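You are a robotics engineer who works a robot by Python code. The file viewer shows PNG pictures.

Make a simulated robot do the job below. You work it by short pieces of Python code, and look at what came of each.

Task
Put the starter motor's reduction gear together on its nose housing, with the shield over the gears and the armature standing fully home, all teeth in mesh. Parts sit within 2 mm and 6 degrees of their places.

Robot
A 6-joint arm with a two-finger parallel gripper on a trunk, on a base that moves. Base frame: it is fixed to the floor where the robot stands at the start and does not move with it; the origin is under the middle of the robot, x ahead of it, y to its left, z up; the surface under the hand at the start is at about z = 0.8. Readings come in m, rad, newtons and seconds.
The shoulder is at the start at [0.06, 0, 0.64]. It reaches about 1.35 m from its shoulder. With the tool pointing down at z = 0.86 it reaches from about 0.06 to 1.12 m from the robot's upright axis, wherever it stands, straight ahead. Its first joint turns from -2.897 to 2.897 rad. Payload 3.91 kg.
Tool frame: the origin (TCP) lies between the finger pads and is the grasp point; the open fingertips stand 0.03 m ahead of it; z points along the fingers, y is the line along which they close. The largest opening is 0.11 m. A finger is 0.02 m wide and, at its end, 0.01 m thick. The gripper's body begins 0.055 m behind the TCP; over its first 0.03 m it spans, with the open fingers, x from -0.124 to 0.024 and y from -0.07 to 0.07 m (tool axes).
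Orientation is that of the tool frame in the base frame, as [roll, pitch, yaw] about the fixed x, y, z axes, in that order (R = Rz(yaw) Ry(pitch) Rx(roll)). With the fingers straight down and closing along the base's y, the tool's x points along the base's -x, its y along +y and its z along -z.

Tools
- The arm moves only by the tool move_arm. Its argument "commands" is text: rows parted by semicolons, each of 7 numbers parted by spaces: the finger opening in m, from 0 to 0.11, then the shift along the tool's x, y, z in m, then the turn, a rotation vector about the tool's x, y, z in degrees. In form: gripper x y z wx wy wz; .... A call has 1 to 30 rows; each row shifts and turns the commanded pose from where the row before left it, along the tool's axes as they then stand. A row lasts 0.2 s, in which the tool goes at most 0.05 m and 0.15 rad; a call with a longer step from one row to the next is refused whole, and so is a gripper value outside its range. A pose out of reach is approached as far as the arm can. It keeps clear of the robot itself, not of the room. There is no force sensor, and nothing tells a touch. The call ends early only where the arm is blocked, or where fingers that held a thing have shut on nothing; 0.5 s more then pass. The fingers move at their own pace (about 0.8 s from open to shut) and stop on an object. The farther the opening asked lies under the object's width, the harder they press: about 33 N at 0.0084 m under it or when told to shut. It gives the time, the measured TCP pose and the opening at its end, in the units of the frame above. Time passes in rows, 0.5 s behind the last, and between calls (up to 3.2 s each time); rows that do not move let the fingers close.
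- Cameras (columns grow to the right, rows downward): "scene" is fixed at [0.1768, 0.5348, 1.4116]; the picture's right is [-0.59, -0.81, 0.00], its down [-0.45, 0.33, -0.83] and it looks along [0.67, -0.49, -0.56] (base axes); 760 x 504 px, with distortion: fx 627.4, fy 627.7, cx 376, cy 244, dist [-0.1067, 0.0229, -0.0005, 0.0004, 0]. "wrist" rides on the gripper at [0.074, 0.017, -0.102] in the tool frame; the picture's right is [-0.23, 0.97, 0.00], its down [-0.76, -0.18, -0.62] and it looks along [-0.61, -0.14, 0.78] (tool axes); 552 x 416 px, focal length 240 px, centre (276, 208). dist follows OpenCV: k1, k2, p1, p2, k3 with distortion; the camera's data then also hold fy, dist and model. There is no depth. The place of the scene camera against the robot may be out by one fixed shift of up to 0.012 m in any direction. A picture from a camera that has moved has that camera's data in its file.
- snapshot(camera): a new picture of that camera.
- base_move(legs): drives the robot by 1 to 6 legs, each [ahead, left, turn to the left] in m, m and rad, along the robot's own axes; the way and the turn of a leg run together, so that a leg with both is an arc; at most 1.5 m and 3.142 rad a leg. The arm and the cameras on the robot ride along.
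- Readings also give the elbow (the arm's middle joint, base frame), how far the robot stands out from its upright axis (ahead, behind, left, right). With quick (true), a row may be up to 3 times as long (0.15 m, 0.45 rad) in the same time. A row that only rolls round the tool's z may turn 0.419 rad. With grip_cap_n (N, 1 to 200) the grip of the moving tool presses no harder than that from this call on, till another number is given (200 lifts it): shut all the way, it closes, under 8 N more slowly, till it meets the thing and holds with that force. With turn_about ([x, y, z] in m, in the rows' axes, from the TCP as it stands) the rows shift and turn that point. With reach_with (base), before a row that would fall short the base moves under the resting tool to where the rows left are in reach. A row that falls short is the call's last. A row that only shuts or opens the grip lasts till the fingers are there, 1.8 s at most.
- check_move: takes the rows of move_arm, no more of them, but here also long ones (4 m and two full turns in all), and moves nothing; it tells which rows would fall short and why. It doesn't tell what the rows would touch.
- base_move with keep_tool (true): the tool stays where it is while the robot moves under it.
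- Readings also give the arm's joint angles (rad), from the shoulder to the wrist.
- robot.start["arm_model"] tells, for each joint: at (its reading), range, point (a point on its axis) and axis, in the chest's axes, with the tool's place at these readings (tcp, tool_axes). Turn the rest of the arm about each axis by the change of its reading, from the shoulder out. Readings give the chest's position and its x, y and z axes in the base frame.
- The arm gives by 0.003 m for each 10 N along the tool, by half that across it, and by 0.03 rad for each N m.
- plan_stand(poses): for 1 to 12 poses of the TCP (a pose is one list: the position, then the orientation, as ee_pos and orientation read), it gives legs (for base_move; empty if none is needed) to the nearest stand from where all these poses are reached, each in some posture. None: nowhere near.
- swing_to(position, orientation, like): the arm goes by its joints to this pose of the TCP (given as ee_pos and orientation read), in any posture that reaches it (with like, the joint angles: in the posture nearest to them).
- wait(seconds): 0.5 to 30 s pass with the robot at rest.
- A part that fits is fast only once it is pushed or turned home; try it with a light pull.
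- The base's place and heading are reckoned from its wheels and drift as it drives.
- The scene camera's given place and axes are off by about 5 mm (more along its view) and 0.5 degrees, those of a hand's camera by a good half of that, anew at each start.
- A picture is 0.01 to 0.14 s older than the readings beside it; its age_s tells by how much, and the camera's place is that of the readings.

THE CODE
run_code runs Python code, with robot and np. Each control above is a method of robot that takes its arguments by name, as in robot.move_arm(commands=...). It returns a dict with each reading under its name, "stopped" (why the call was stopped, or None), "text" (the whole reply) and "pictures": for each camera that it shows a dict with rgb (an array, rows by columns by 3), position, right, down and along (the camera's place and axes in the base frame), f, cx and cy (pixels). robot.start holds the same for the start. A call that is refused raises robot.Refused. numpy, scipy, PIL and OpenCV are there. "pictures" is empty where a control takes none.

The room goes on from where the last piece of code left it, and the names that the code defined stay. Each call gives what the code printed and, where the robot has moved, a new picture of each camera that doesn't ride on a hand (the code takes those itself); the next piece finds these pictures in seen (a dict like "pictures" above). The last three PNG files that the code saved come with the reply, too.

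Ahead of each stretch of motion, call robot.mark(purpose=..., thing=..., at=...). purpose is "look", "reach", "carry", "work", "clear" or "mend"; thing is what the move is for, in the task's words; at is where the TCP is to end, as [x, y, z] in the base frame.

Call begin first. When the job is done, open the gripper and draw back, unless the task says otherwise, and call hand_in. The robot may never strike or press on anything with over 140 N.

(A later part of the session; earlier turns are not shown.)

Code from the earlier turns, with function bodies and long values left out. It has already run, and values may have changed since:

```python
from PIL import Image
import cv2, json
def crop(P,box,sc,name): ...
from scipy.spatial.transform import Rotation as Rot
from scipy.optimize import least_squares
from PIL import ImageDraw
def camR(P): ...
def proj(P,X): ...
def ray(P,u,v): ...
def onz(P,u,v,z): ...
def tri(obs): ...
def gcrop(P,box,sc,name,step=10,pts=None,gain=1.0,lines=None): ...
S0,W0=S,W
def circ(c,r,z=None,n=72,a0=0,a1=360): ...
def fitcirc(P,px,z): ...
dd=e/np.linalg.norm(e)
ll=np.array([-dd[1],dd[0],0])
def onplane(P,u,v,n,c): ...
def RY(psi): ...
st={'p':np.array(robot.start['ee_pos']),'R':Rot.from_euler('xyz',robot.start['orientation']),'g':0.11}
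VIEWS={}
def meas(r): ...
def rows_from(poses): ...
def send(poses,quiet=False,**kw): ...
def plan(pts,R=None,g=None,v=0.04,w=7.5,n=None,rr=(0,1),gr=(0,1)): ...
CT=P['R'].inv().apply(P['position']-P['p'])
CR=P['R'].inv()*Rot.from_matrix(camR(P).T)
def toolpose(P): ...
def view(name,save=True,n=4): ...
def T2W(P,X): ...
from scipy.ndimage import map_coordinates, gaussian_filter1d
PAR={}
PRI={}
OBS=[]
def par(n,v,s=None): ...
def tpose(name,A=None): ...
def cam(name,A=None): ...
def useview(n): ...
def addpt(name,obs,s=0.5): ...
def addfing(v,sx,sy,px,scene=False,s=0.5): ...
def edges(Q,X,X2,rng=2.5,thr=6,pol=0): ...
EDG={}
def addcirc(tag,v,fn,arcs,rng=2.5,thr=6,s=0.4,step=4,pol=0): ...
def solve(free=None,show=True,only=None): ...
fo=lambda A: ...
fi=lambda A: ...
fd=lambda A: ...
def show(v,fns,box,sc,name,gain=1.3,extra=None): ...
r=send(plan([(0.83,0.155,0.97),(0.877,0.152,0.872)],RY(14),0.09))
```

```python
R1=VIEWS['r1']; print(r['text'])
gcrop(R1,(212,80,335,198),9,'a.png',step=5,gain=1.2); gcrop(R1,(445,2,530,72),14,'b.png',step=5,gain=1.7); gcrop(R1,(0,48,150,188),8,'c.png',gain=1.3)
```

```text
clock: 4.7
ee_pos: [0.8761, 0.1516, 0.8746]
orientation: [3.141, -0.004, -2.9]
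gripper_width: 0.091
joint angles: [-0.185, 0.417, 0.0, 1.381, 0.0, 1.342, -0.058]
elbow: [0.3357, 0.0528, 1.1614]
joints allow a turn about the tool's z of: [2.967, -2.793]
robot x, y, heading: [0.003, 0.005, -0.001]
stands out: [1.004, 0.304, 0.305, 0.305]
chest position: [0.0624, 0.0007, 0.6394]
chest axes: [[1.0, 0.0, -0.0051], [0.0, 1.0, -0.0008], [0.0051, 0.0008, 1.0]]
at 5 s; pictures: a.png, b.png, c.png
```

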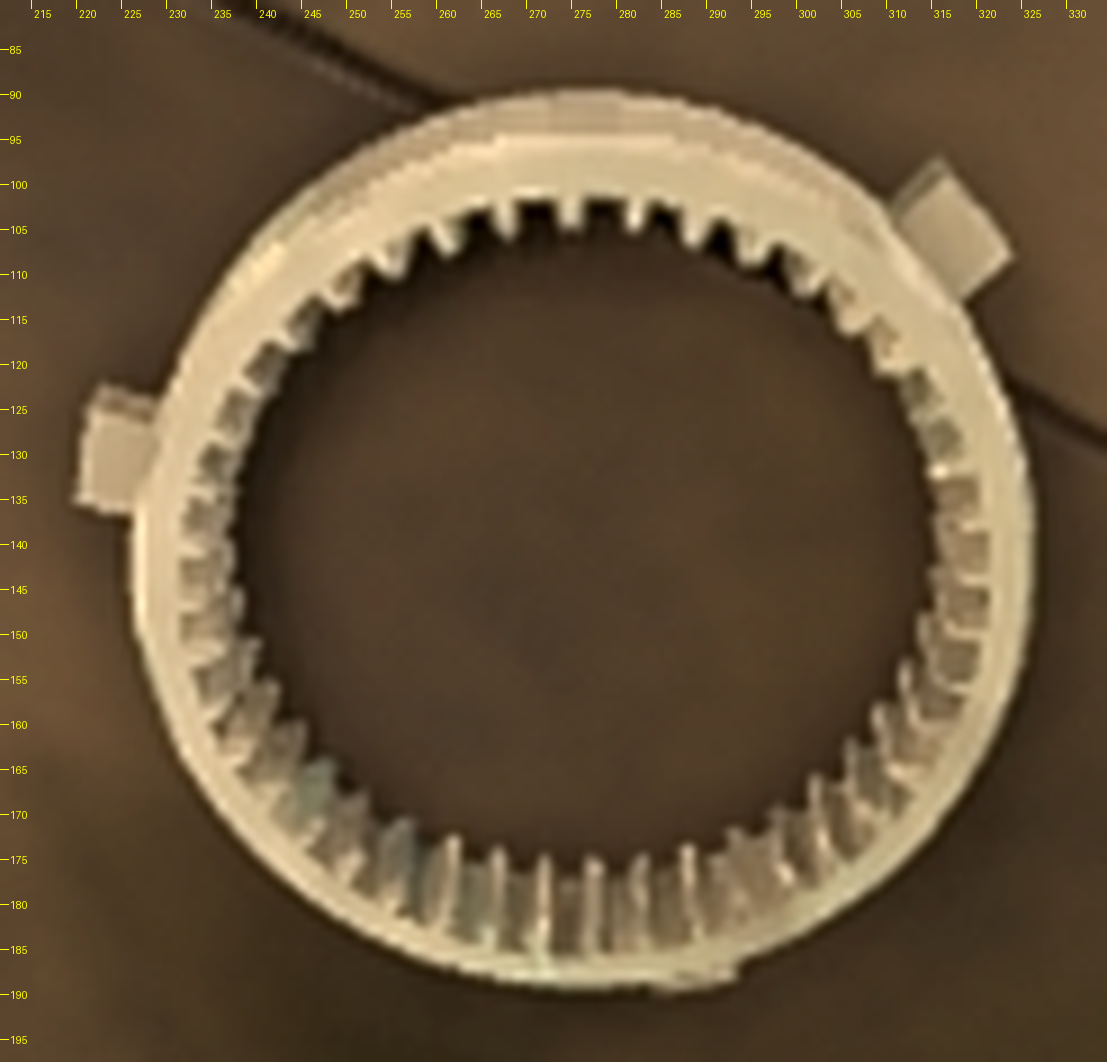

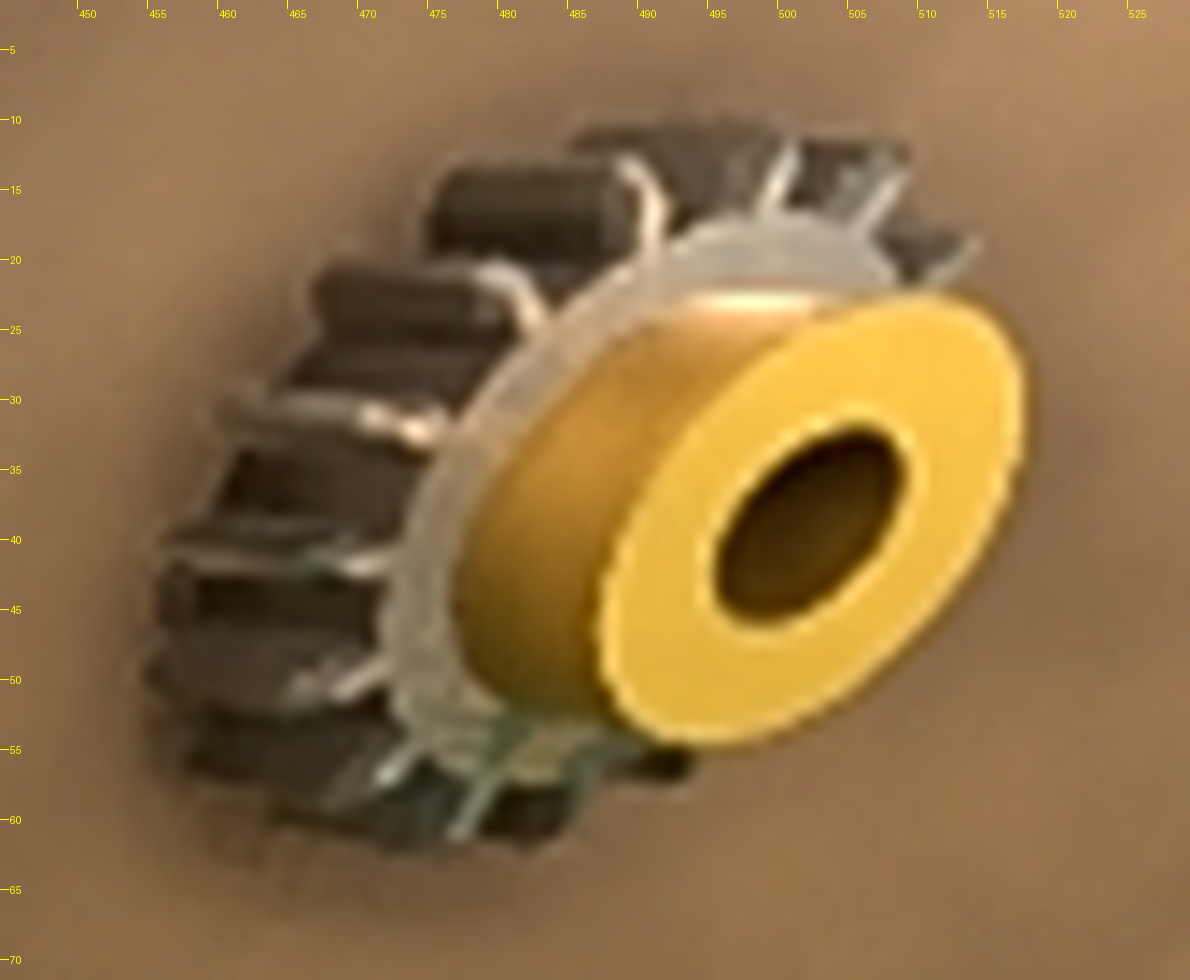

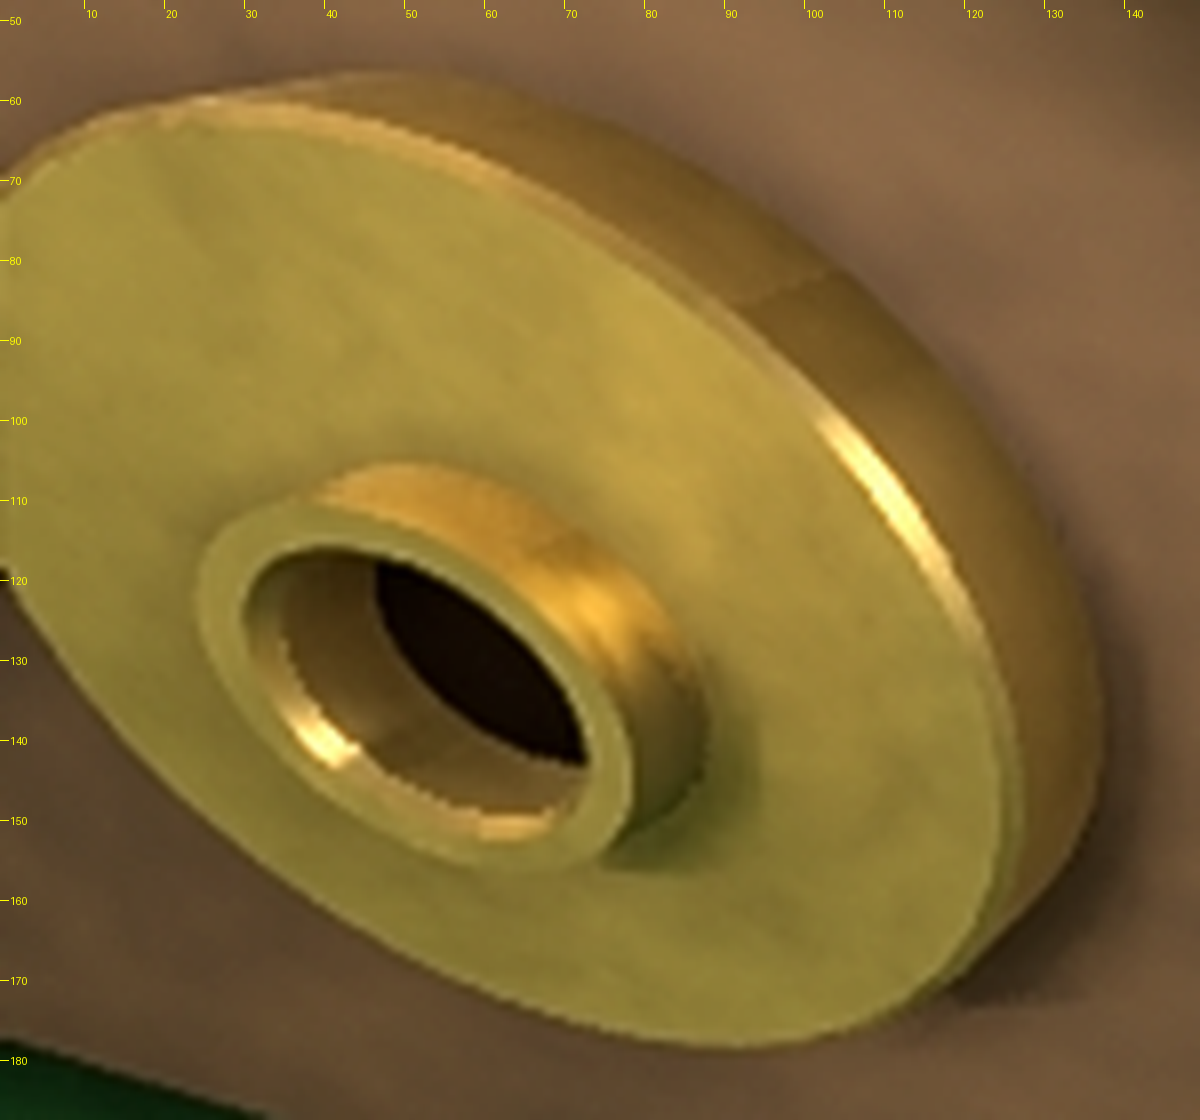

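```python
useview('r1')
addpt('pl2',{'r1':(502.3,39)})
addpt('lug1',{'r1':(324.2,107.8),'h1':(297,186.5),'S':(306.3,294.8)},0.7)
addpt('shc',{'r1':(51.7,134.8),'start':(304.6,223.8)},0.7)
par('Rg',[0.8788,0.1515]); par('Rtop',[0.812,0.0368]); par('zt',[0.7985])
rt=lambda A:(*A['Rg'],*A['Rtop']); rb=lambda A:(*A['Rg'],A['zt'][0],A['Rtop'][1])
solve(show=False)
c,_=fitcirc(cam('r1'),[(225.8,142),(326.6,140),(277,189.3),(277,94.5)],0.812); print(c,_); PAR['Rg']=c[:2]
for it in range(2):
    addcirc('Rt','r1',rt,[(-85,0),(25,115)]); addcirc('Rb','r1',rb,[(150,235)])
    addcirc('Rt','h1',rt,[(-85,0),(25,90)],step=8,rng=2); addcirc('Rb','h1',rb,[(150,235)],step=8,rng=2)
    addcirc('Rt','S',rt,[(-90,60)],step=8,rng=2); addcirc('Rb','S',rb,[(70,120),(150,220)],step=8,rng=2)
    solve(show=(it==1))
show('r1',[rt,rb],(212,80,335,198),9,'a.png')
def rect(Q,c,z,half,name=None,n=900,gain=1.3,pts=None):
    s=np.linspace(half,-half,n); Y,X=np.meshgrid(s,s)
    uv=proj(Q,np.stack([c[0]+X.ravel(),c[1]+Y.ravel(),np.full(n*n,z)],1)).astype(np.float32)
    im=cv2.remap(Q['rgb'],uv[:,0].reshape(n,n),uv[:,1].reshape(n,n),cv2.INTER_CUBIC); im=np.clip(im*gain,0,255).astype(np.uint8)
    I=Image.fromarray(im); d=ImageDraw.Draw(I)
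    if pts is not None:
        for q in pts:
            u=(half-(q[1]-c[1]))/(2*half)*(n-1); v=(half-(q[0]-c[0]))/(2*half)*(n-1); d.ellipse([u-2,v-2,u+2,v+2],fill=(255,0,0))
    if name: I.save(name)
    return I
rect(cam('r1'),PAR['Rg'],PAR['Rtop'][0],0.048,'b.png')
```

```text
[0.8777 0.1545 0.0372] 5.971701916802907e-05
no edges Rt S
wt [ 0.95  3.1  -1.92] +- [0.57 0.36 0.99]
wr [-7.31  1.96 -0.5 ] +- [2.17 1.64 1.84]
stt [15.12 -2.78 -9.64] +- [2.26 3.73 3.16]
sr [ 1.22 -2.69  4.9 ] +- [4.66 3.35 2.32]
fing [ 9.98  0.3  30.02] +- [0.15 0.36 0.4 ]
e_start [ 0.46 -0.13 -0.01 -0.23 -0.32 -0.81] +- [0.44 0.31 0.29 0.79 0.81 0.99]
e_h1 [-0.33  0.73  0.22  0.37  0.08  0.52] +- [0.33 0.37 0.3  0.83 0.77 0.87]
bolt1 [672.39 269.32 809.88] +- [0.77 0.74 1.58]
bolt2 [629.83 176.5  810.24] +- [0.85 0.71 1.56]
pl1 [778.73 344.97 822.57] +- [1.01 0.88 1.63]
pl2 [808.65 274.14 822.72] +- [0.67 0.77 1.34]
armtop [763.41  60.92 957.99] +- [1.26 0.66 1.36]
platec [667.53 280.   809.75] +- [0.85 1.33 2.72]
hole [696.75 201.37 885.39] +- [0.74 0.56 1.37]
nc1 [688.06 243.26 893.02] +- [0.81 0.74 1.55]
nc2 [738.06 188.14 892.97] +- [1.03 0.64 1.61]
H [697.31 201.51] +- [0.62 0.46]
Hrim [893.07  42.89  37.32] +- [1.12 0.15 0.13]
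Hdisc [884.81  27.25] +- [1.14 0.11]
e_r1 [-0.07 -0.31 -0.2  -0.09  0.13  0.04] +- [0.3  0.38 0.33 0.8  0.8  0.79]
lug1 [848.4 186.2 811.3] +- [0.96 0.62 2.06]
shc [863.57   7.49 827.12] +- [1.05 1.5  1.91]
Rg [876.03 154.01] +- [0.87 0.42]
Rtop [817.69  36.03] +- [1.75 0.35]
zt [801.56] +- [1.48]
bad: [('Rt@S', 2.3)]
at 5 s; pictures: a.png, b.png
```

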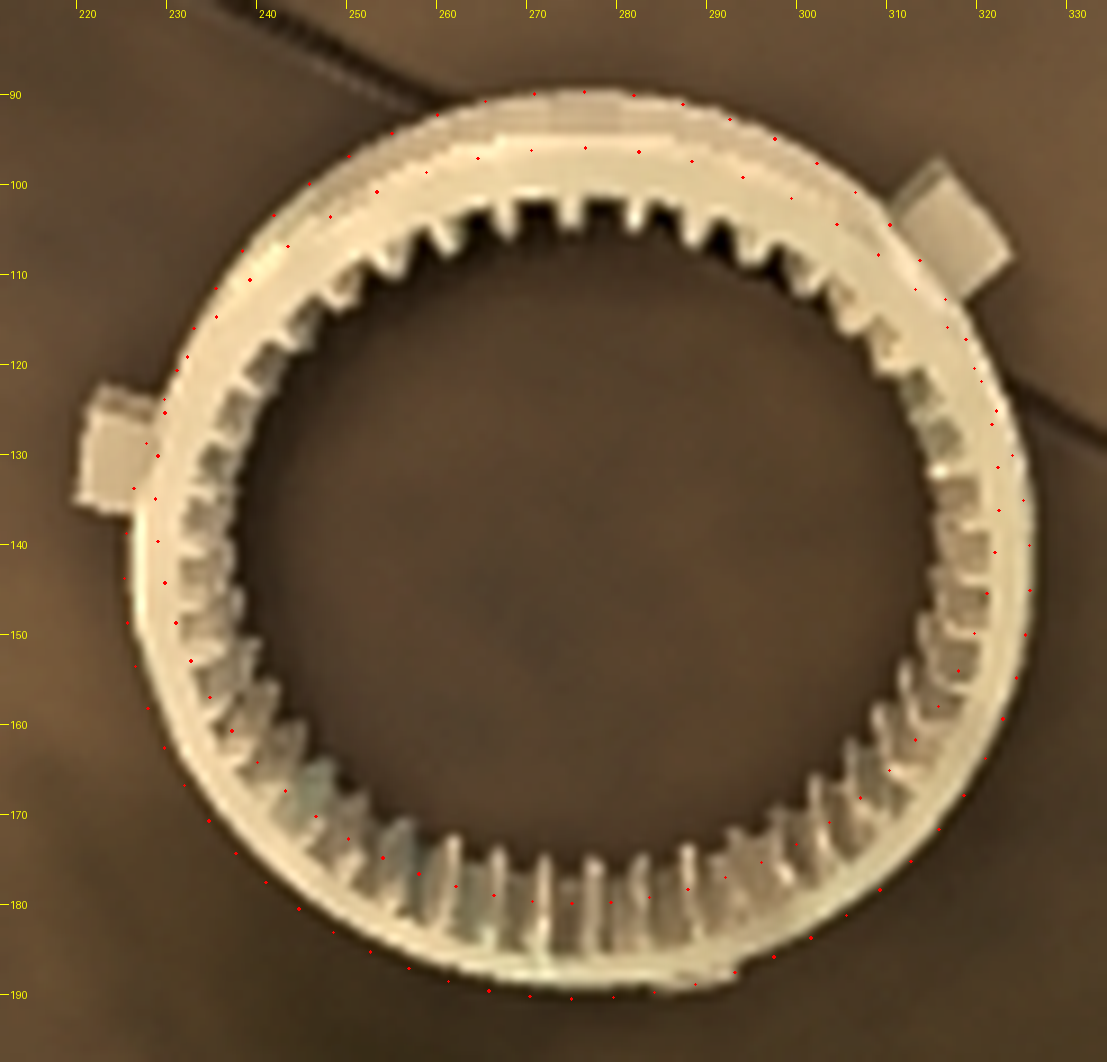

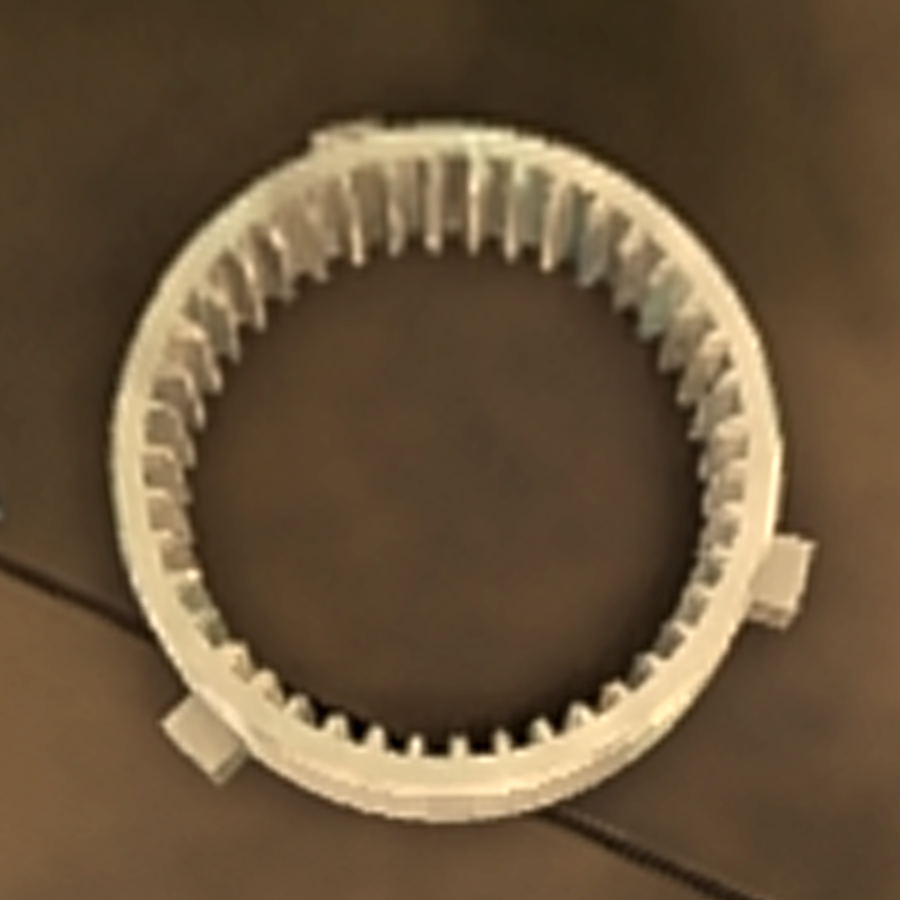

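```python
def useview(n): par('e_'+n,np.zeros(6),[.001]*3+[.003]*3)
for n in ['start','h1','r1']: useview(n)
OBS[:]=[o for o in OBS if not o[0].startswith('R')]
def addcpx(tag,v,fn,pxs,s=0.6):
    # hand-picked pixels on a circle
    def f(A):
        x,y,z,r=fn(A); Q=cam(v,A); out=[]
        for u,w in pxs:
            q=onz(Q,u,w,z); t=np.arctan2(q[1]-y,q[0]-x)
            a,b=proj(Q,[[x+r*np.cos(t),y+r*np.sin(t),z],[x+r*np.cos(t+.01),y+r*np.sin(t+.01),z]]); d=(b-a)/np.linalg.norm(b-a)
            out.append(((a[0]-u)*d[1]-(a[1]-w)*d[0])/s)
        return np.array(out)
    OBS[:]=[o for o in OBS if o[0]!=tag+'@'+v]; OBS.append((tag+'@'+v,f))
addcpx('Rt','r1',rt,[(225.8,142),(326.6,140),(277,189.3),(277,94.5)])
addcpx('Rt','h1',rt,[(253.4,205),(301,204),(277,223),(277,186.5)])
addcpx('Rt','S',rt,[(290.8,278),(317,262),(338.7,276),(313,291.3)])
addcpx('Rb','r1',rb,[(277,89.5)]); addcpx('Rb','h1',rb,[(277,181.2)]); addcpx('Rb','S',rb,[(316,298)])
solve(show=False)
for it in range(2):
    addcirc('Rt','r1',rt,[(-85,0),(25,115)]); addcirc('Rb','r1',rb,[(150,235)])
    addcirc('Rt','h1',rt,[(-85,0),(25,90)],step=8,rng=2); addcirc('Rb','h1',rb,[(150,235)],step=8,rng=2)
    addcirc('Rt','S',rt,[(-90,60)],step=8,rng=2); addcirc('Rb','S',rb,[(70,120),(150,220)],step=8,rng=2)
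    solve(show=(it==1))
show('r1',[rt,rb],(212,80,335,198),9,'a.png')
def fingpts(v,tool=False):
    p,R=tpose(v); w,o,z=PAR['fing']; g=VIEWS[v]['g']/2+o
    X=np.array([[sx*w,sy*g,z] for sx in(1,-1) for sy in(1,-1)]); return X if tool else p+R.apply(X)
show('S:r1',[rt,rb],(265,200,365,310),10,'b.png',extra=fingpts('r1'))
```

```text
wt [ 0.06  3.07 -2.31] +- [0.66 0.56 1.03]
wr [-1.12  1.11 -2.66] +- [3.18 3.05 2.06]
stt [15.21 -4.65 -5.15] +- [3.11 4.06 3.41]
sr [-5.03 -4.57  1.18] +- [4.26 3.82 2.86]
fing [ 9.96  0.27 30.03] +- [0.14 0.36 0.4 ]
e_start [ 0.67 -0.1   0.46 -0.3  -0.85 -1.47] +- [0.92 0.87 0.86 2.3  2.5  2.46]
e_h1 [-0.43  1.05 -0.07  0.49  0.47  1.22] +- [0.73 0.8  0.69 2.45 2.33 2.39]
bolt1 [671.13 269.58 809.04] +- [1.07 1.19 1.92]
bolt2 [628.67 176.57 809.77] +- [1.11 1.03 1.9 ]
pl1 [777.87 345.72 820.82] +- [1.34 1.45 1.97]
pl2 [808.21 274.87 820.83] +- [1.17 1.26 1.75]
armtop [763.64  61.03 956.92] +- [1.43 0.94 1.51]
platec [666.16 280.01 809.48] +- [1.14 1.71 3.06]
hole [696.12 201.57 884.7 ] +- [0.97 0.93 1.6 ]
nc1 [687.37 243.49 892.42] +- [1.04 1.11 1.75]
nc2 [737.62 188.4  891.95] +- [1.21 0.97 1.8 ]
H [696.67 201.72] +- [0.88 0.88]
Hrim [892.37  42.93  37.34] +- [1.37 0.21 0.19]
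Hdisc [884.07  27.28] +- [1.4  0.15]
e_r1 [-0.33 -0.8  -0.31 -0.58  0.26  0.11] +- [0.91 0.93 0.85 2.89 2.91 2.68]
lug1 [848.84 186.28 808.06] +- [1.4  1.06 2.39]
shc [863.33   6.95 827.28] +- [1.48 1.74 2.19]
Rg [876.96 153.9 ] +- [1.4  0.96]
Rtop [811.8   36.97] +- [2.09 0.37]
zt [799.] +- [1.81]
bad: []
at 5 s; pictures: a.png, b.png
```

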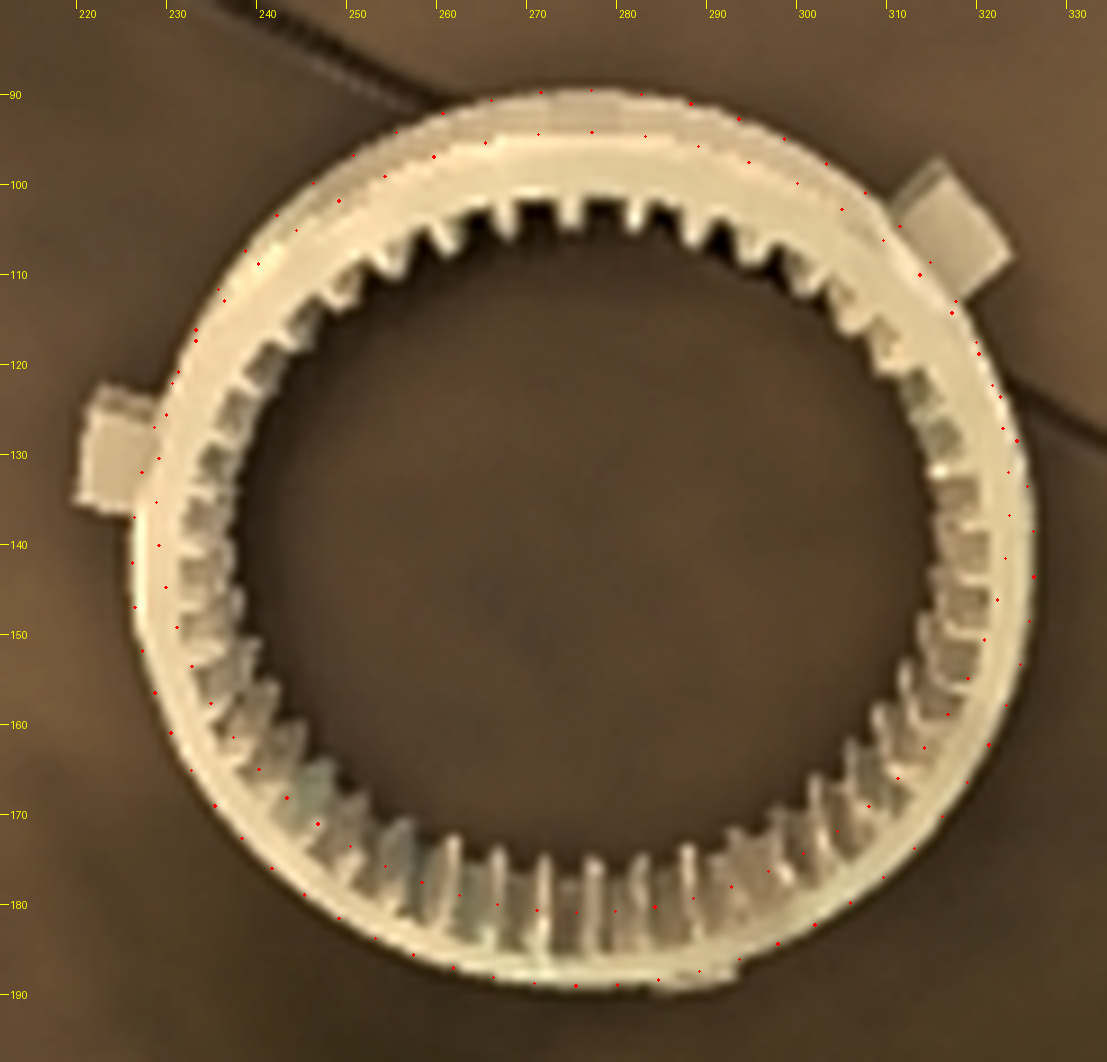

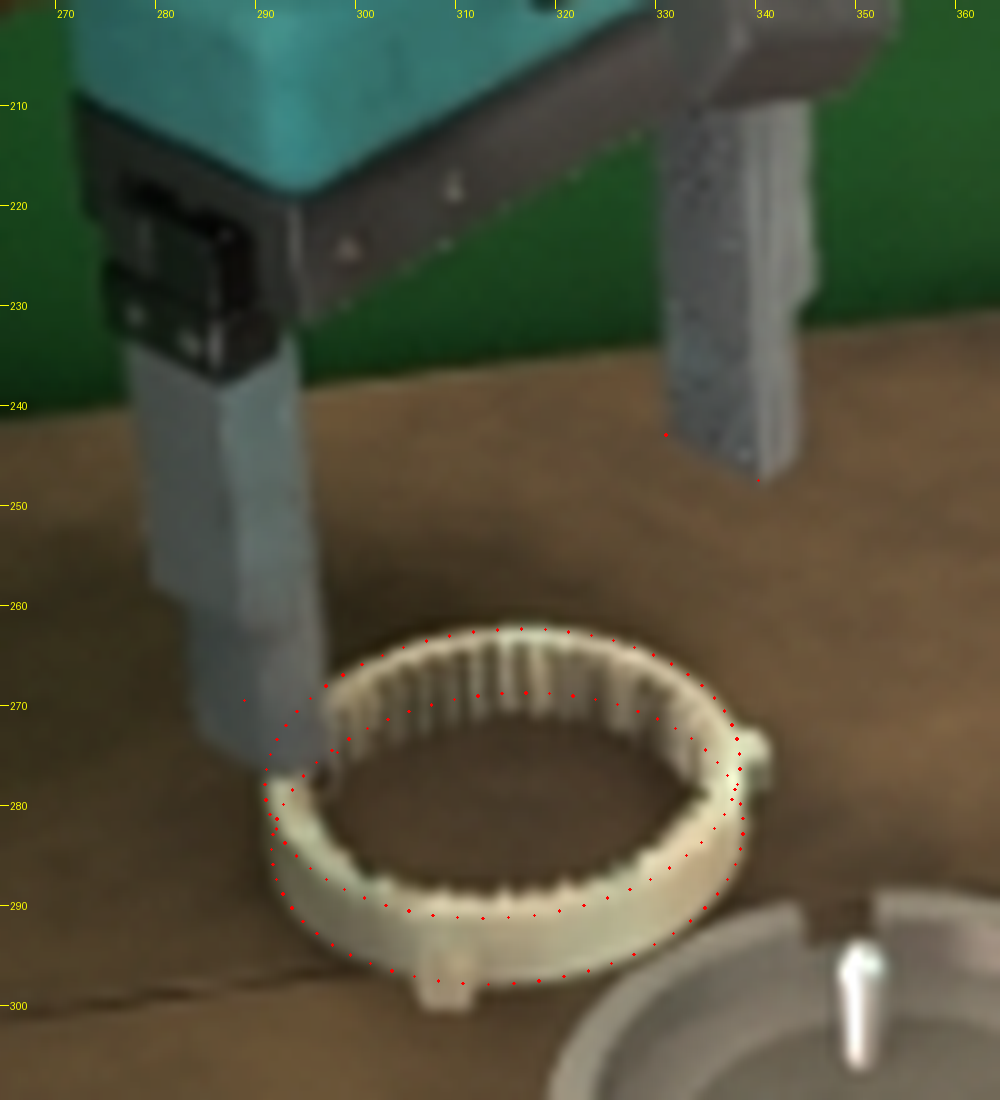

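```python
addfing('r1',1,-1,(340.3,247.7),True); addfing('r1',-1,-1,(331.3,242.8),True)
def ang(Q,px,z,c):
    q=onz(Q,*px,z)[:2]-c[:2]; return round(float(np.degrees(np.arctan2(q[1],q[0]))%360),2),round(float(np.linalg.norm(q)*1000),2)
Q=cam('r1')
print('lugs',[ang(Q,p,0.807,PAR['Rg']) for p in [(324.2,107.8),(316.5,99),(221,124.8),(219.6,135.5),(293.7,188),(284,190)]])
print('teeth',[ang(Q,p,0.8105,PAR['Rg']) for p in [(309.8,120.3),(305.8,116),(300.7,111.8),(294.8,108.3),(288.5,106.3),(282,104.5),(274.9,104.3),(267.9,105),(261.2,106.8),(255.2,109.6),(249.6,113.2)]])
Q=cam('h1')
print('notch',[ang(Q,p,PAR['Hrim'][0],PAR['H']) for p in [(364.9,74),(364.4,88.2),(358.3,75.6),(357.8,88.3),(299.4,140.3),(289.4,136.7),(300.8,134.6),(291.8,131.6),(285.2,41.3),(275.1,51.3),(288.7,48.5),(279.8,56.8)]])
for k,o in {'pinA':{'S':(350.6,294),'start':(433.2,156.6),'h1':(304.2,118.2)},'pinB':{'S':(369,307.3),'start':(435.2,132.3),'h1':(298.6,73.6)},'pinC':{'S':(340.6,311.3),'start':(460.2,137.5),'h1':(339.4,89)}}.items(): addpt(k,o,0.8)
solve(show=['pinA','pinB','pinC','Rg','Rtop','zt','H','e_r1'])
for k in ['pinA','pinB','pinC']:
    q=PAR[k][:2]-PAR['H']; print(k,np.degrees(np.arctan2(q[1],q[0])),np.linalg.norm(q))
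p,R=tpose('r1'); d=np.array([*PAR['Rg'],PAR['Rtop'][0]-0.0042+0.03])-p; print(d)
r=send(plan([st['p']+d],v=0.015,g=0.086))
V=view('r2')
```

```text
lugs [(130.41, 42.73), (141.45, 42.58), (249.75, 42.71), (260.82, 42.66), (21.99, 41.9), (10.24, 41.73)]
teeth [(131.26, 30.6), (139.16, 30.49), (147.89, 30.48), (156.79, 30.51), (165.25, 30.26), (173.81, 30.52), (182.76, 30.43), (191.64, 30.5), (200.43, 30.57), (208.91, 30.57), (217.56, 30.68)]
notch [(102.55, 42.72), (88.2, 42.63), (103.36, 37.56), (88.71, 37.17), (342.23, 43.07), (328.5, 42.78), (341.93, 37.42), (328.11, 37.48), (208.4, 42.8), (221.57, 43.02), (208.8, 37.52), (221.87, 37.92)]
H [696.66 201.72] +- [0.88 0.88]
e_r1 [-0.32 -0.81 -0.31 -0.54  0.15  0.04] +- [0.89 0.93 0.85 2.84 2.88 2.65]
Rg [877.   153.89] +- [1.2  0.96]
Rtop [811.74  36.99] +- [1.59 0.28]
zt [798.95] +- [1.5]
pinA [714.15 193.1  901.87] +- [1.15 0.99 1.79]
pinB [679.64 189.68 901.98] +- [1.02 0.97 1.73]
pinC [694.2  221.71 901.31] +- [1.07 1.06 1.75]
bad: []
pinA -26.209337717031786 0.01949841610646247
pinB -144.7173834702324 0.020842618768325678
pinC 97.00182295085207 0.020149411434280968
[-0.0004  0.0034 -0.0375]
t 6.0 cmd [0.8766 0.1554 0.8345] meas [0.8756 0.1553 0.8339] err mm [-1.  -0.1 -0.6] rot [ 0.17  0.16 -0.22] g 0.0852 stopped None
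r2 settled [0.8765 0.1546 0.8352] err mm [-0.  -0.7  0.7] rot [ 0.27  0.08 -0.06] steady 5
at 6 s; pictures: scene, w.png
```

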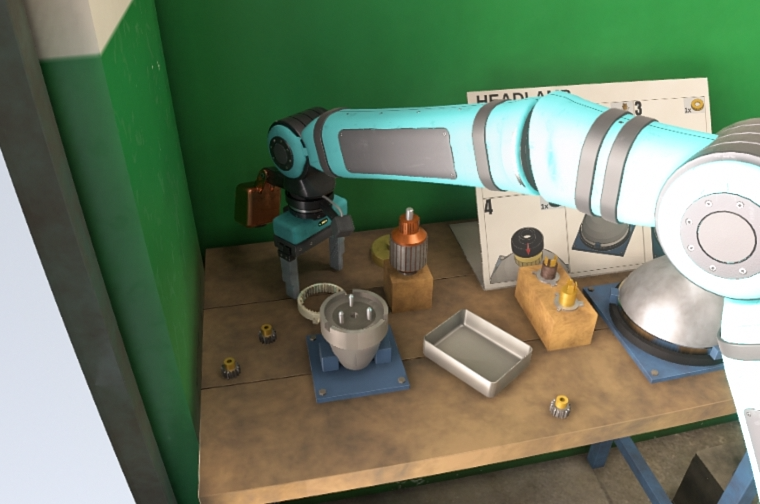

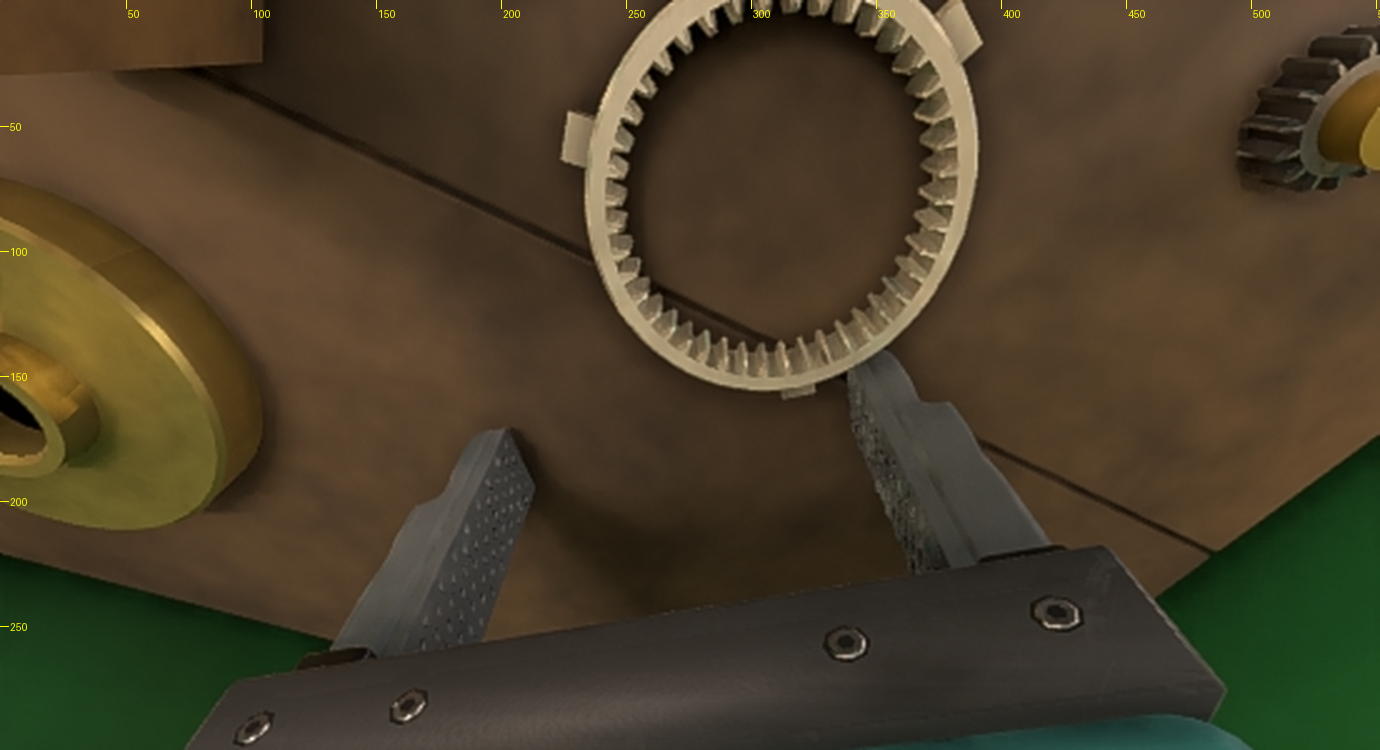

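```python
print(r['text'])
useview('r2'); R2=VIEWS['r2']; Q=cam('r2')
c,_=fitcirc(Q,[(233.5,82),(391,60),(305,156),(267,0),(367,0),(250,130),(375,110)],0.8117); print(c,_)
dif=np.abs(R2['scene']['rgb'].astype(float)/R2['scene']['rgb'][420:460,250:400].mean()-S0['rgb']/S0['rgb'][420:460,250:400].mean()).mean(2)
Image.fromarray(np.clip(dif*400,0,255).astype(np.uint8)).resize((1216,806)).save('c.png')
gcrop(R2,(215,0,405,190),6,'a.png'); show('S:r2',[],(265,220,365,340),9,'b.png',extra=fingpts('r2'))
```

```text
clock: 6.0
ee_pos: [0.8756, 0.1553, 0.8339]
orientation: [3.138, -0.002, -2.901]
gripper_width: 0.0852
joint angles: [-0.187, 0.428, 0.0, 1.438, 0.005, 1.271, -0.056]
elbow: [0.3433, 0.0534, 1.1597]
joints allow a turn about the tool's z of: [2.967, -2.967]
robot x, y, heading: [0.003, 0.005, -0.001]
stands out: [1.003, 0.305, 0.305, 0.305]
chest position: [0.0624, 0.0007, 0.6394]
chest axes: [[1.0, 0.0, -0.0049], [0.0, 1.0, -0.0008], [0.0049, 0.0008, 1.0]]
[0.8256 0.1734 0.0371] 0.0006998117328816389
at 6 s; pictures: c.png, a.png, b.png
```

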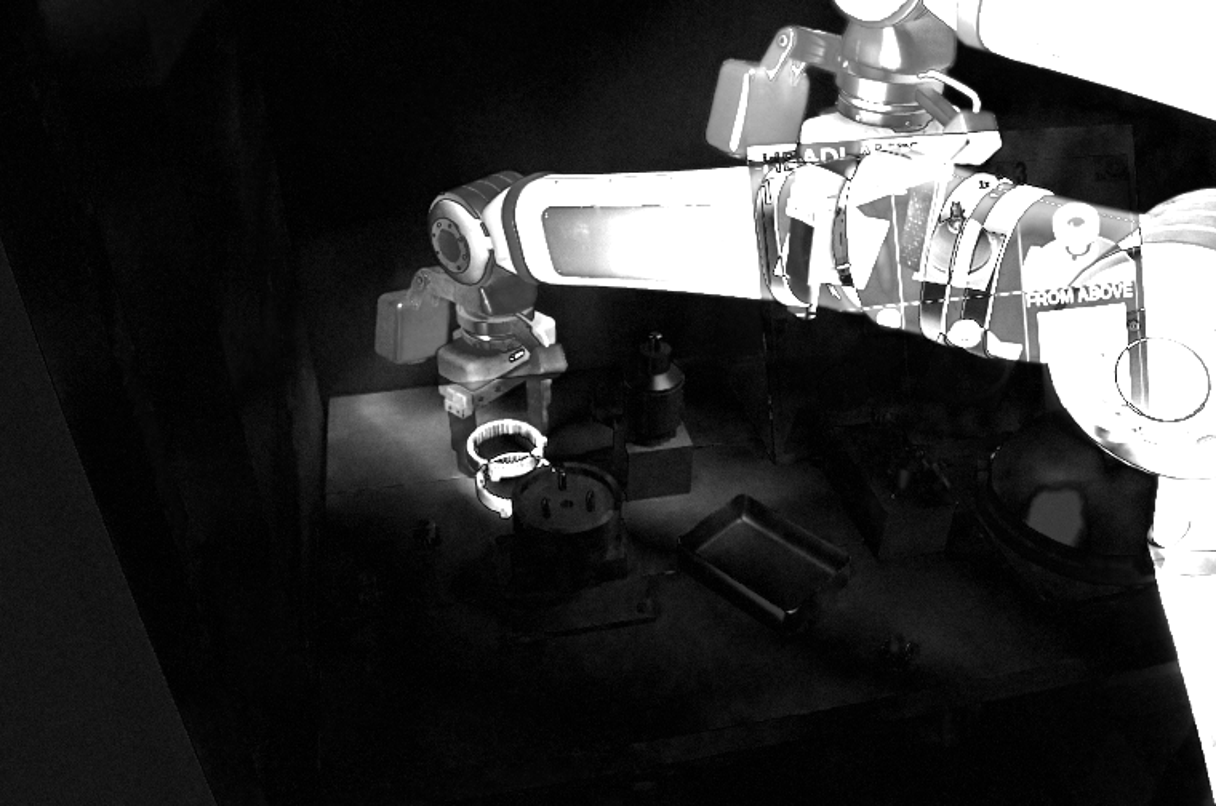

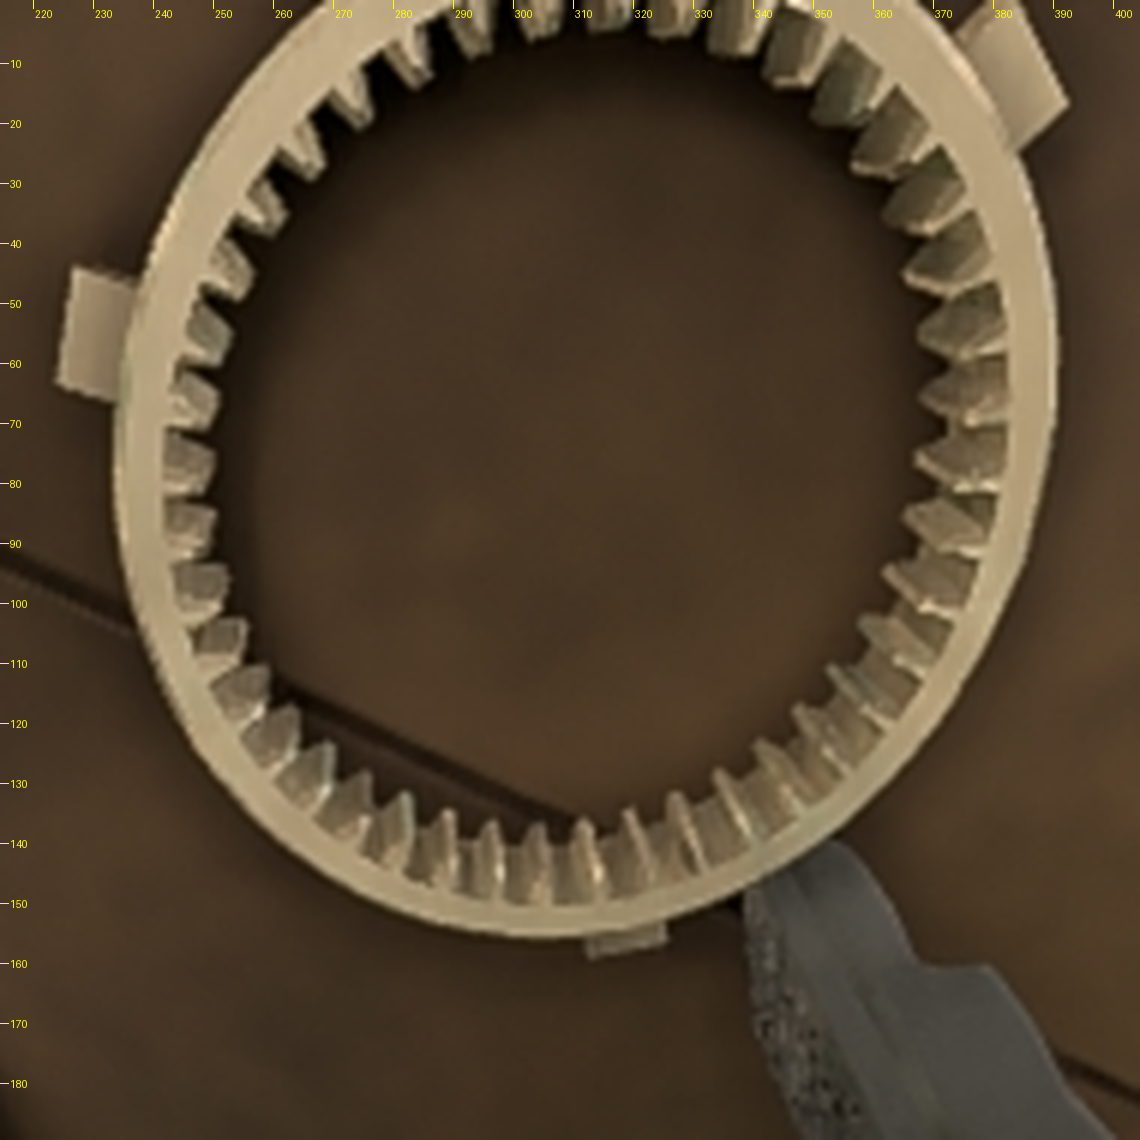

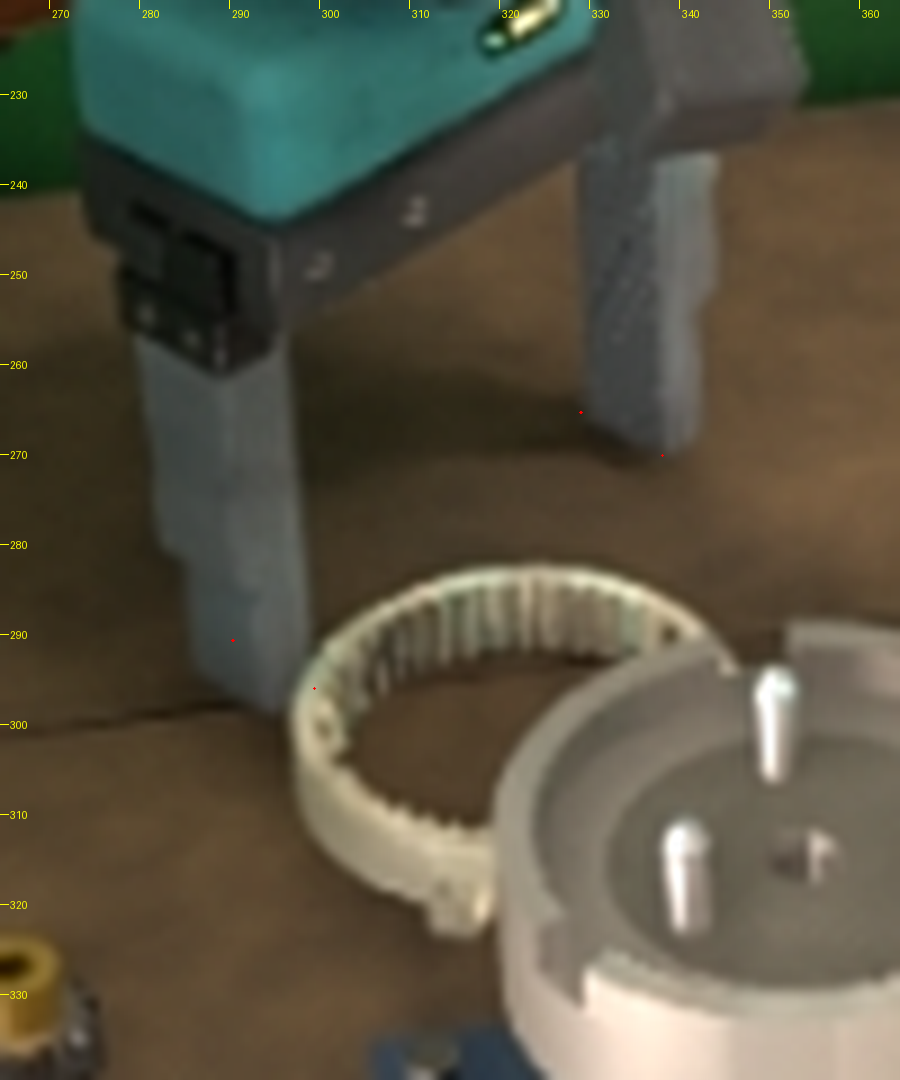

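```python
par('Rg2',c[:2]); rt2=lambda A:(*A['Rg2'],*A['Rtop']); rb2=lambda A:(*A['Rg2'],A['zt'][0],A['Rtop'][1])
addfing('r2',1,-1,(338.2,270.2),True); addfing('r2',-1,-1,(329.4,265.2),True)
addpt('blockc',{'r1':(148,21.5),'r2':(104,24.3)},1.0)
for it in range(2):
    addcirc('Rt2','r2',rt2,[(-95,5),(28,125),(200,245)]); addcirc('Rt2','S:r2',rt2,[(-80,50)],step=8,rng=2); addcirc('Rb2','S:r2',rb2,[(70,120)],step=8,rng=2)
    solve(show=(it==1))
Q=cam('r2')
print('lugs',[ang(Q,p,0.8065,PAR['Rg2']) for p in [(392.7,16.7),(226.6,43.6),(223.5,63.5),(325.7,156.6),(312.4,159.2)]])
show('r2',[rt2,rb2],(215,0,405,190),6,'a.png'); rect(Q,PAR['Rg2'],PAR['Rtop'][0],0.048,'b.png')
print(tpose('r2')[0])
```

```text
wt [ 0.12  2.95 -2.29] +- [0.6  0.53 0.94]
wr [-1.39  1.9  -2.6 ] +- [2.89 2.86 2.04]
stt [14.76 -4.74 -5.24] +- [2.86 3.72 2.83]
sr [-4.78 -5.15  1.57] +- [3.42 3.32 2.68]
fing [ 9.96  0.27 30.03] +- [0.14 0.33 0.4 ]
e_start [ 0.69 -0.04  0.41 -0.18 -0.7  -1.52] +- [0.91 0.86 0.85 2.27 2.47 2.42]
e_h1 [-0.49  1.23 -0.01  0.53  0.4   1.15] +- [0.69 0.71 0.66 2.42 2.29 2.32]
bolt1 [671.11 269.84 809.16] +- [0.96 1.   1.7 ]
bolt2 [628.68 176.81 809.8 ] +- [1.03 0.93 1.71]
pl1 [777.8  346.   821.04] +- [1.2  1.17 1.69]
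pl2 [808.12 275.16 821.07] +- [0.96 1.   1.4 ]
armtop [763.63  61.21 956.96] +- [1.37 0.88 1.39]
platec [666.13 280.25 809.64] +- [1.04 1.57 2.93]
hole [696.09 201.78 884.77] +- [0.9  0.8  1.45]
nc1 [687.33 243.7  892.52] +- [0.97 0.97 1.62]
nc2 [737.6  188.63 892.05] +- [1.14 0.84 1.66]
H [696.64 201.93] +- [0.8  0.73]
Hrim [892.45  42.93  37.35] +- [1.2  0.19 0.17]
Hdisc [884.15  27.28] +- [1.22 0.13]
e_r1 [-0.39 -0.47 -0.16 -0.37  0.13  0.04] +- [0.69 0.7  0.65 2.81 2.86 2.56]
lug1 [848.77 186.6  808.29] +- [1.12 0.84 2.  ]
shc [863.34   7.27 827.31] +- [1.27 1.66 2.02]
Rg [876.82 154.26] +- [0.93 0.71]
Rtop [812.23  36.9 ] +- [1.19 0.22]
zt [799.2] +- [1.22]
pinA [714.13 193.31 901.97] +- [1.1  0.88 1.72]
pinB [679.63 189.88 902.06] +- [0.97 0.87 1.66]
pinC [694.17 221.92 901.42] +- [1.02 0.94 1.68]
e_r2 [ 0.1  -0.42 -0.16 -0.16 -0.2   0.41] +- [0.69 0.72 0.71 2.89 2.91 2.71]
Rg2 [825.54 173.28] +- [0.82 0.71]
blockc [804.07  76.86 799.44] +- [0.91 3.31 6.5 ]
bad: []
lugs [(128.33, 42.56), (248.53, 42.49), (259.66, 42.59), (19.38, 42.59), (8.49, 42.49)]
[0.8766 0.1542 0.835 ]
at 6 s; pictures: a.png, b.png
```

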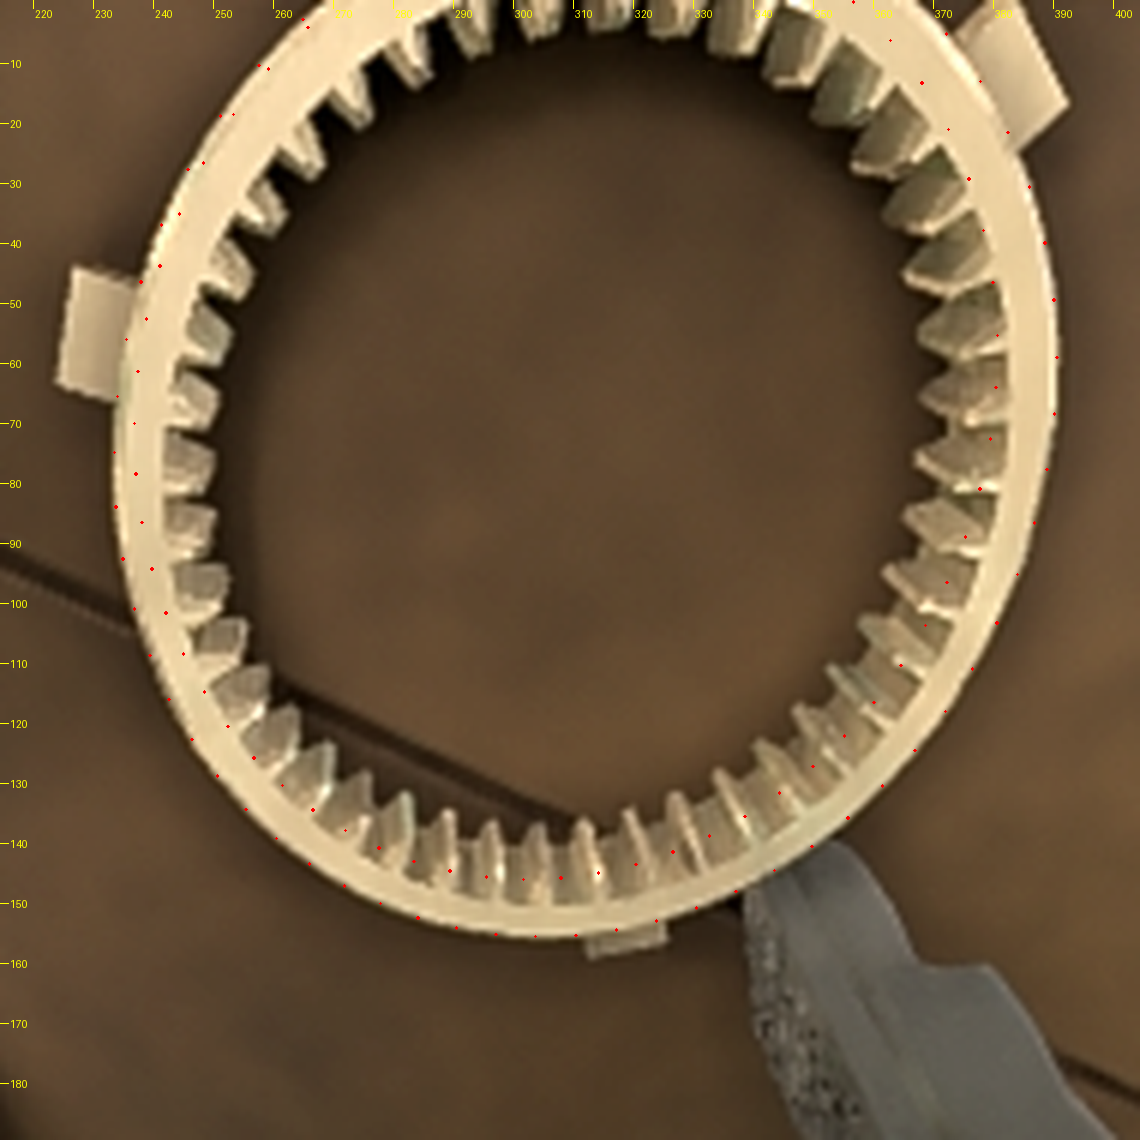

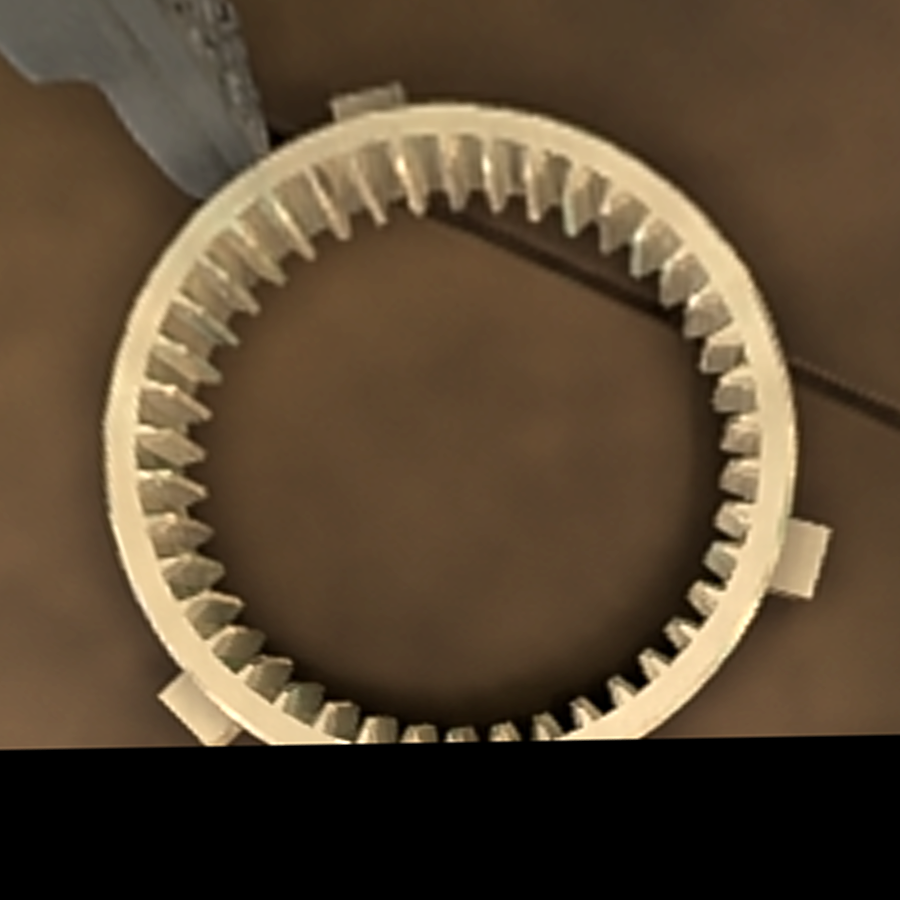

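```python
robot.mark(purpose='reach',thing='ring gear',at=[0.8255,0.1737,0.8375])
r=send(plan([(0.8766,0.1554,0.862),(0.8255,0.1742,0.862),(0.8255,0.1742,0.8375)],v=0.02,g=0.09))
V=view('r3')
```

```text
t 7.7 cmd [0.8255 0.1742 0.8375] meas [0.825  0.1769 0.8391] err mm [-0.5  2.7  1.6] rot [ 0.14  0.04 -0.22] g 0.0911 stopped None
r3 settled [0.8254 0.1755 0.8388] err mm [-0.1  1.3  1.3] rot [ 0.09  0.01 -0.08] steady 5
at 8 s; pictures: scene, w.png
```

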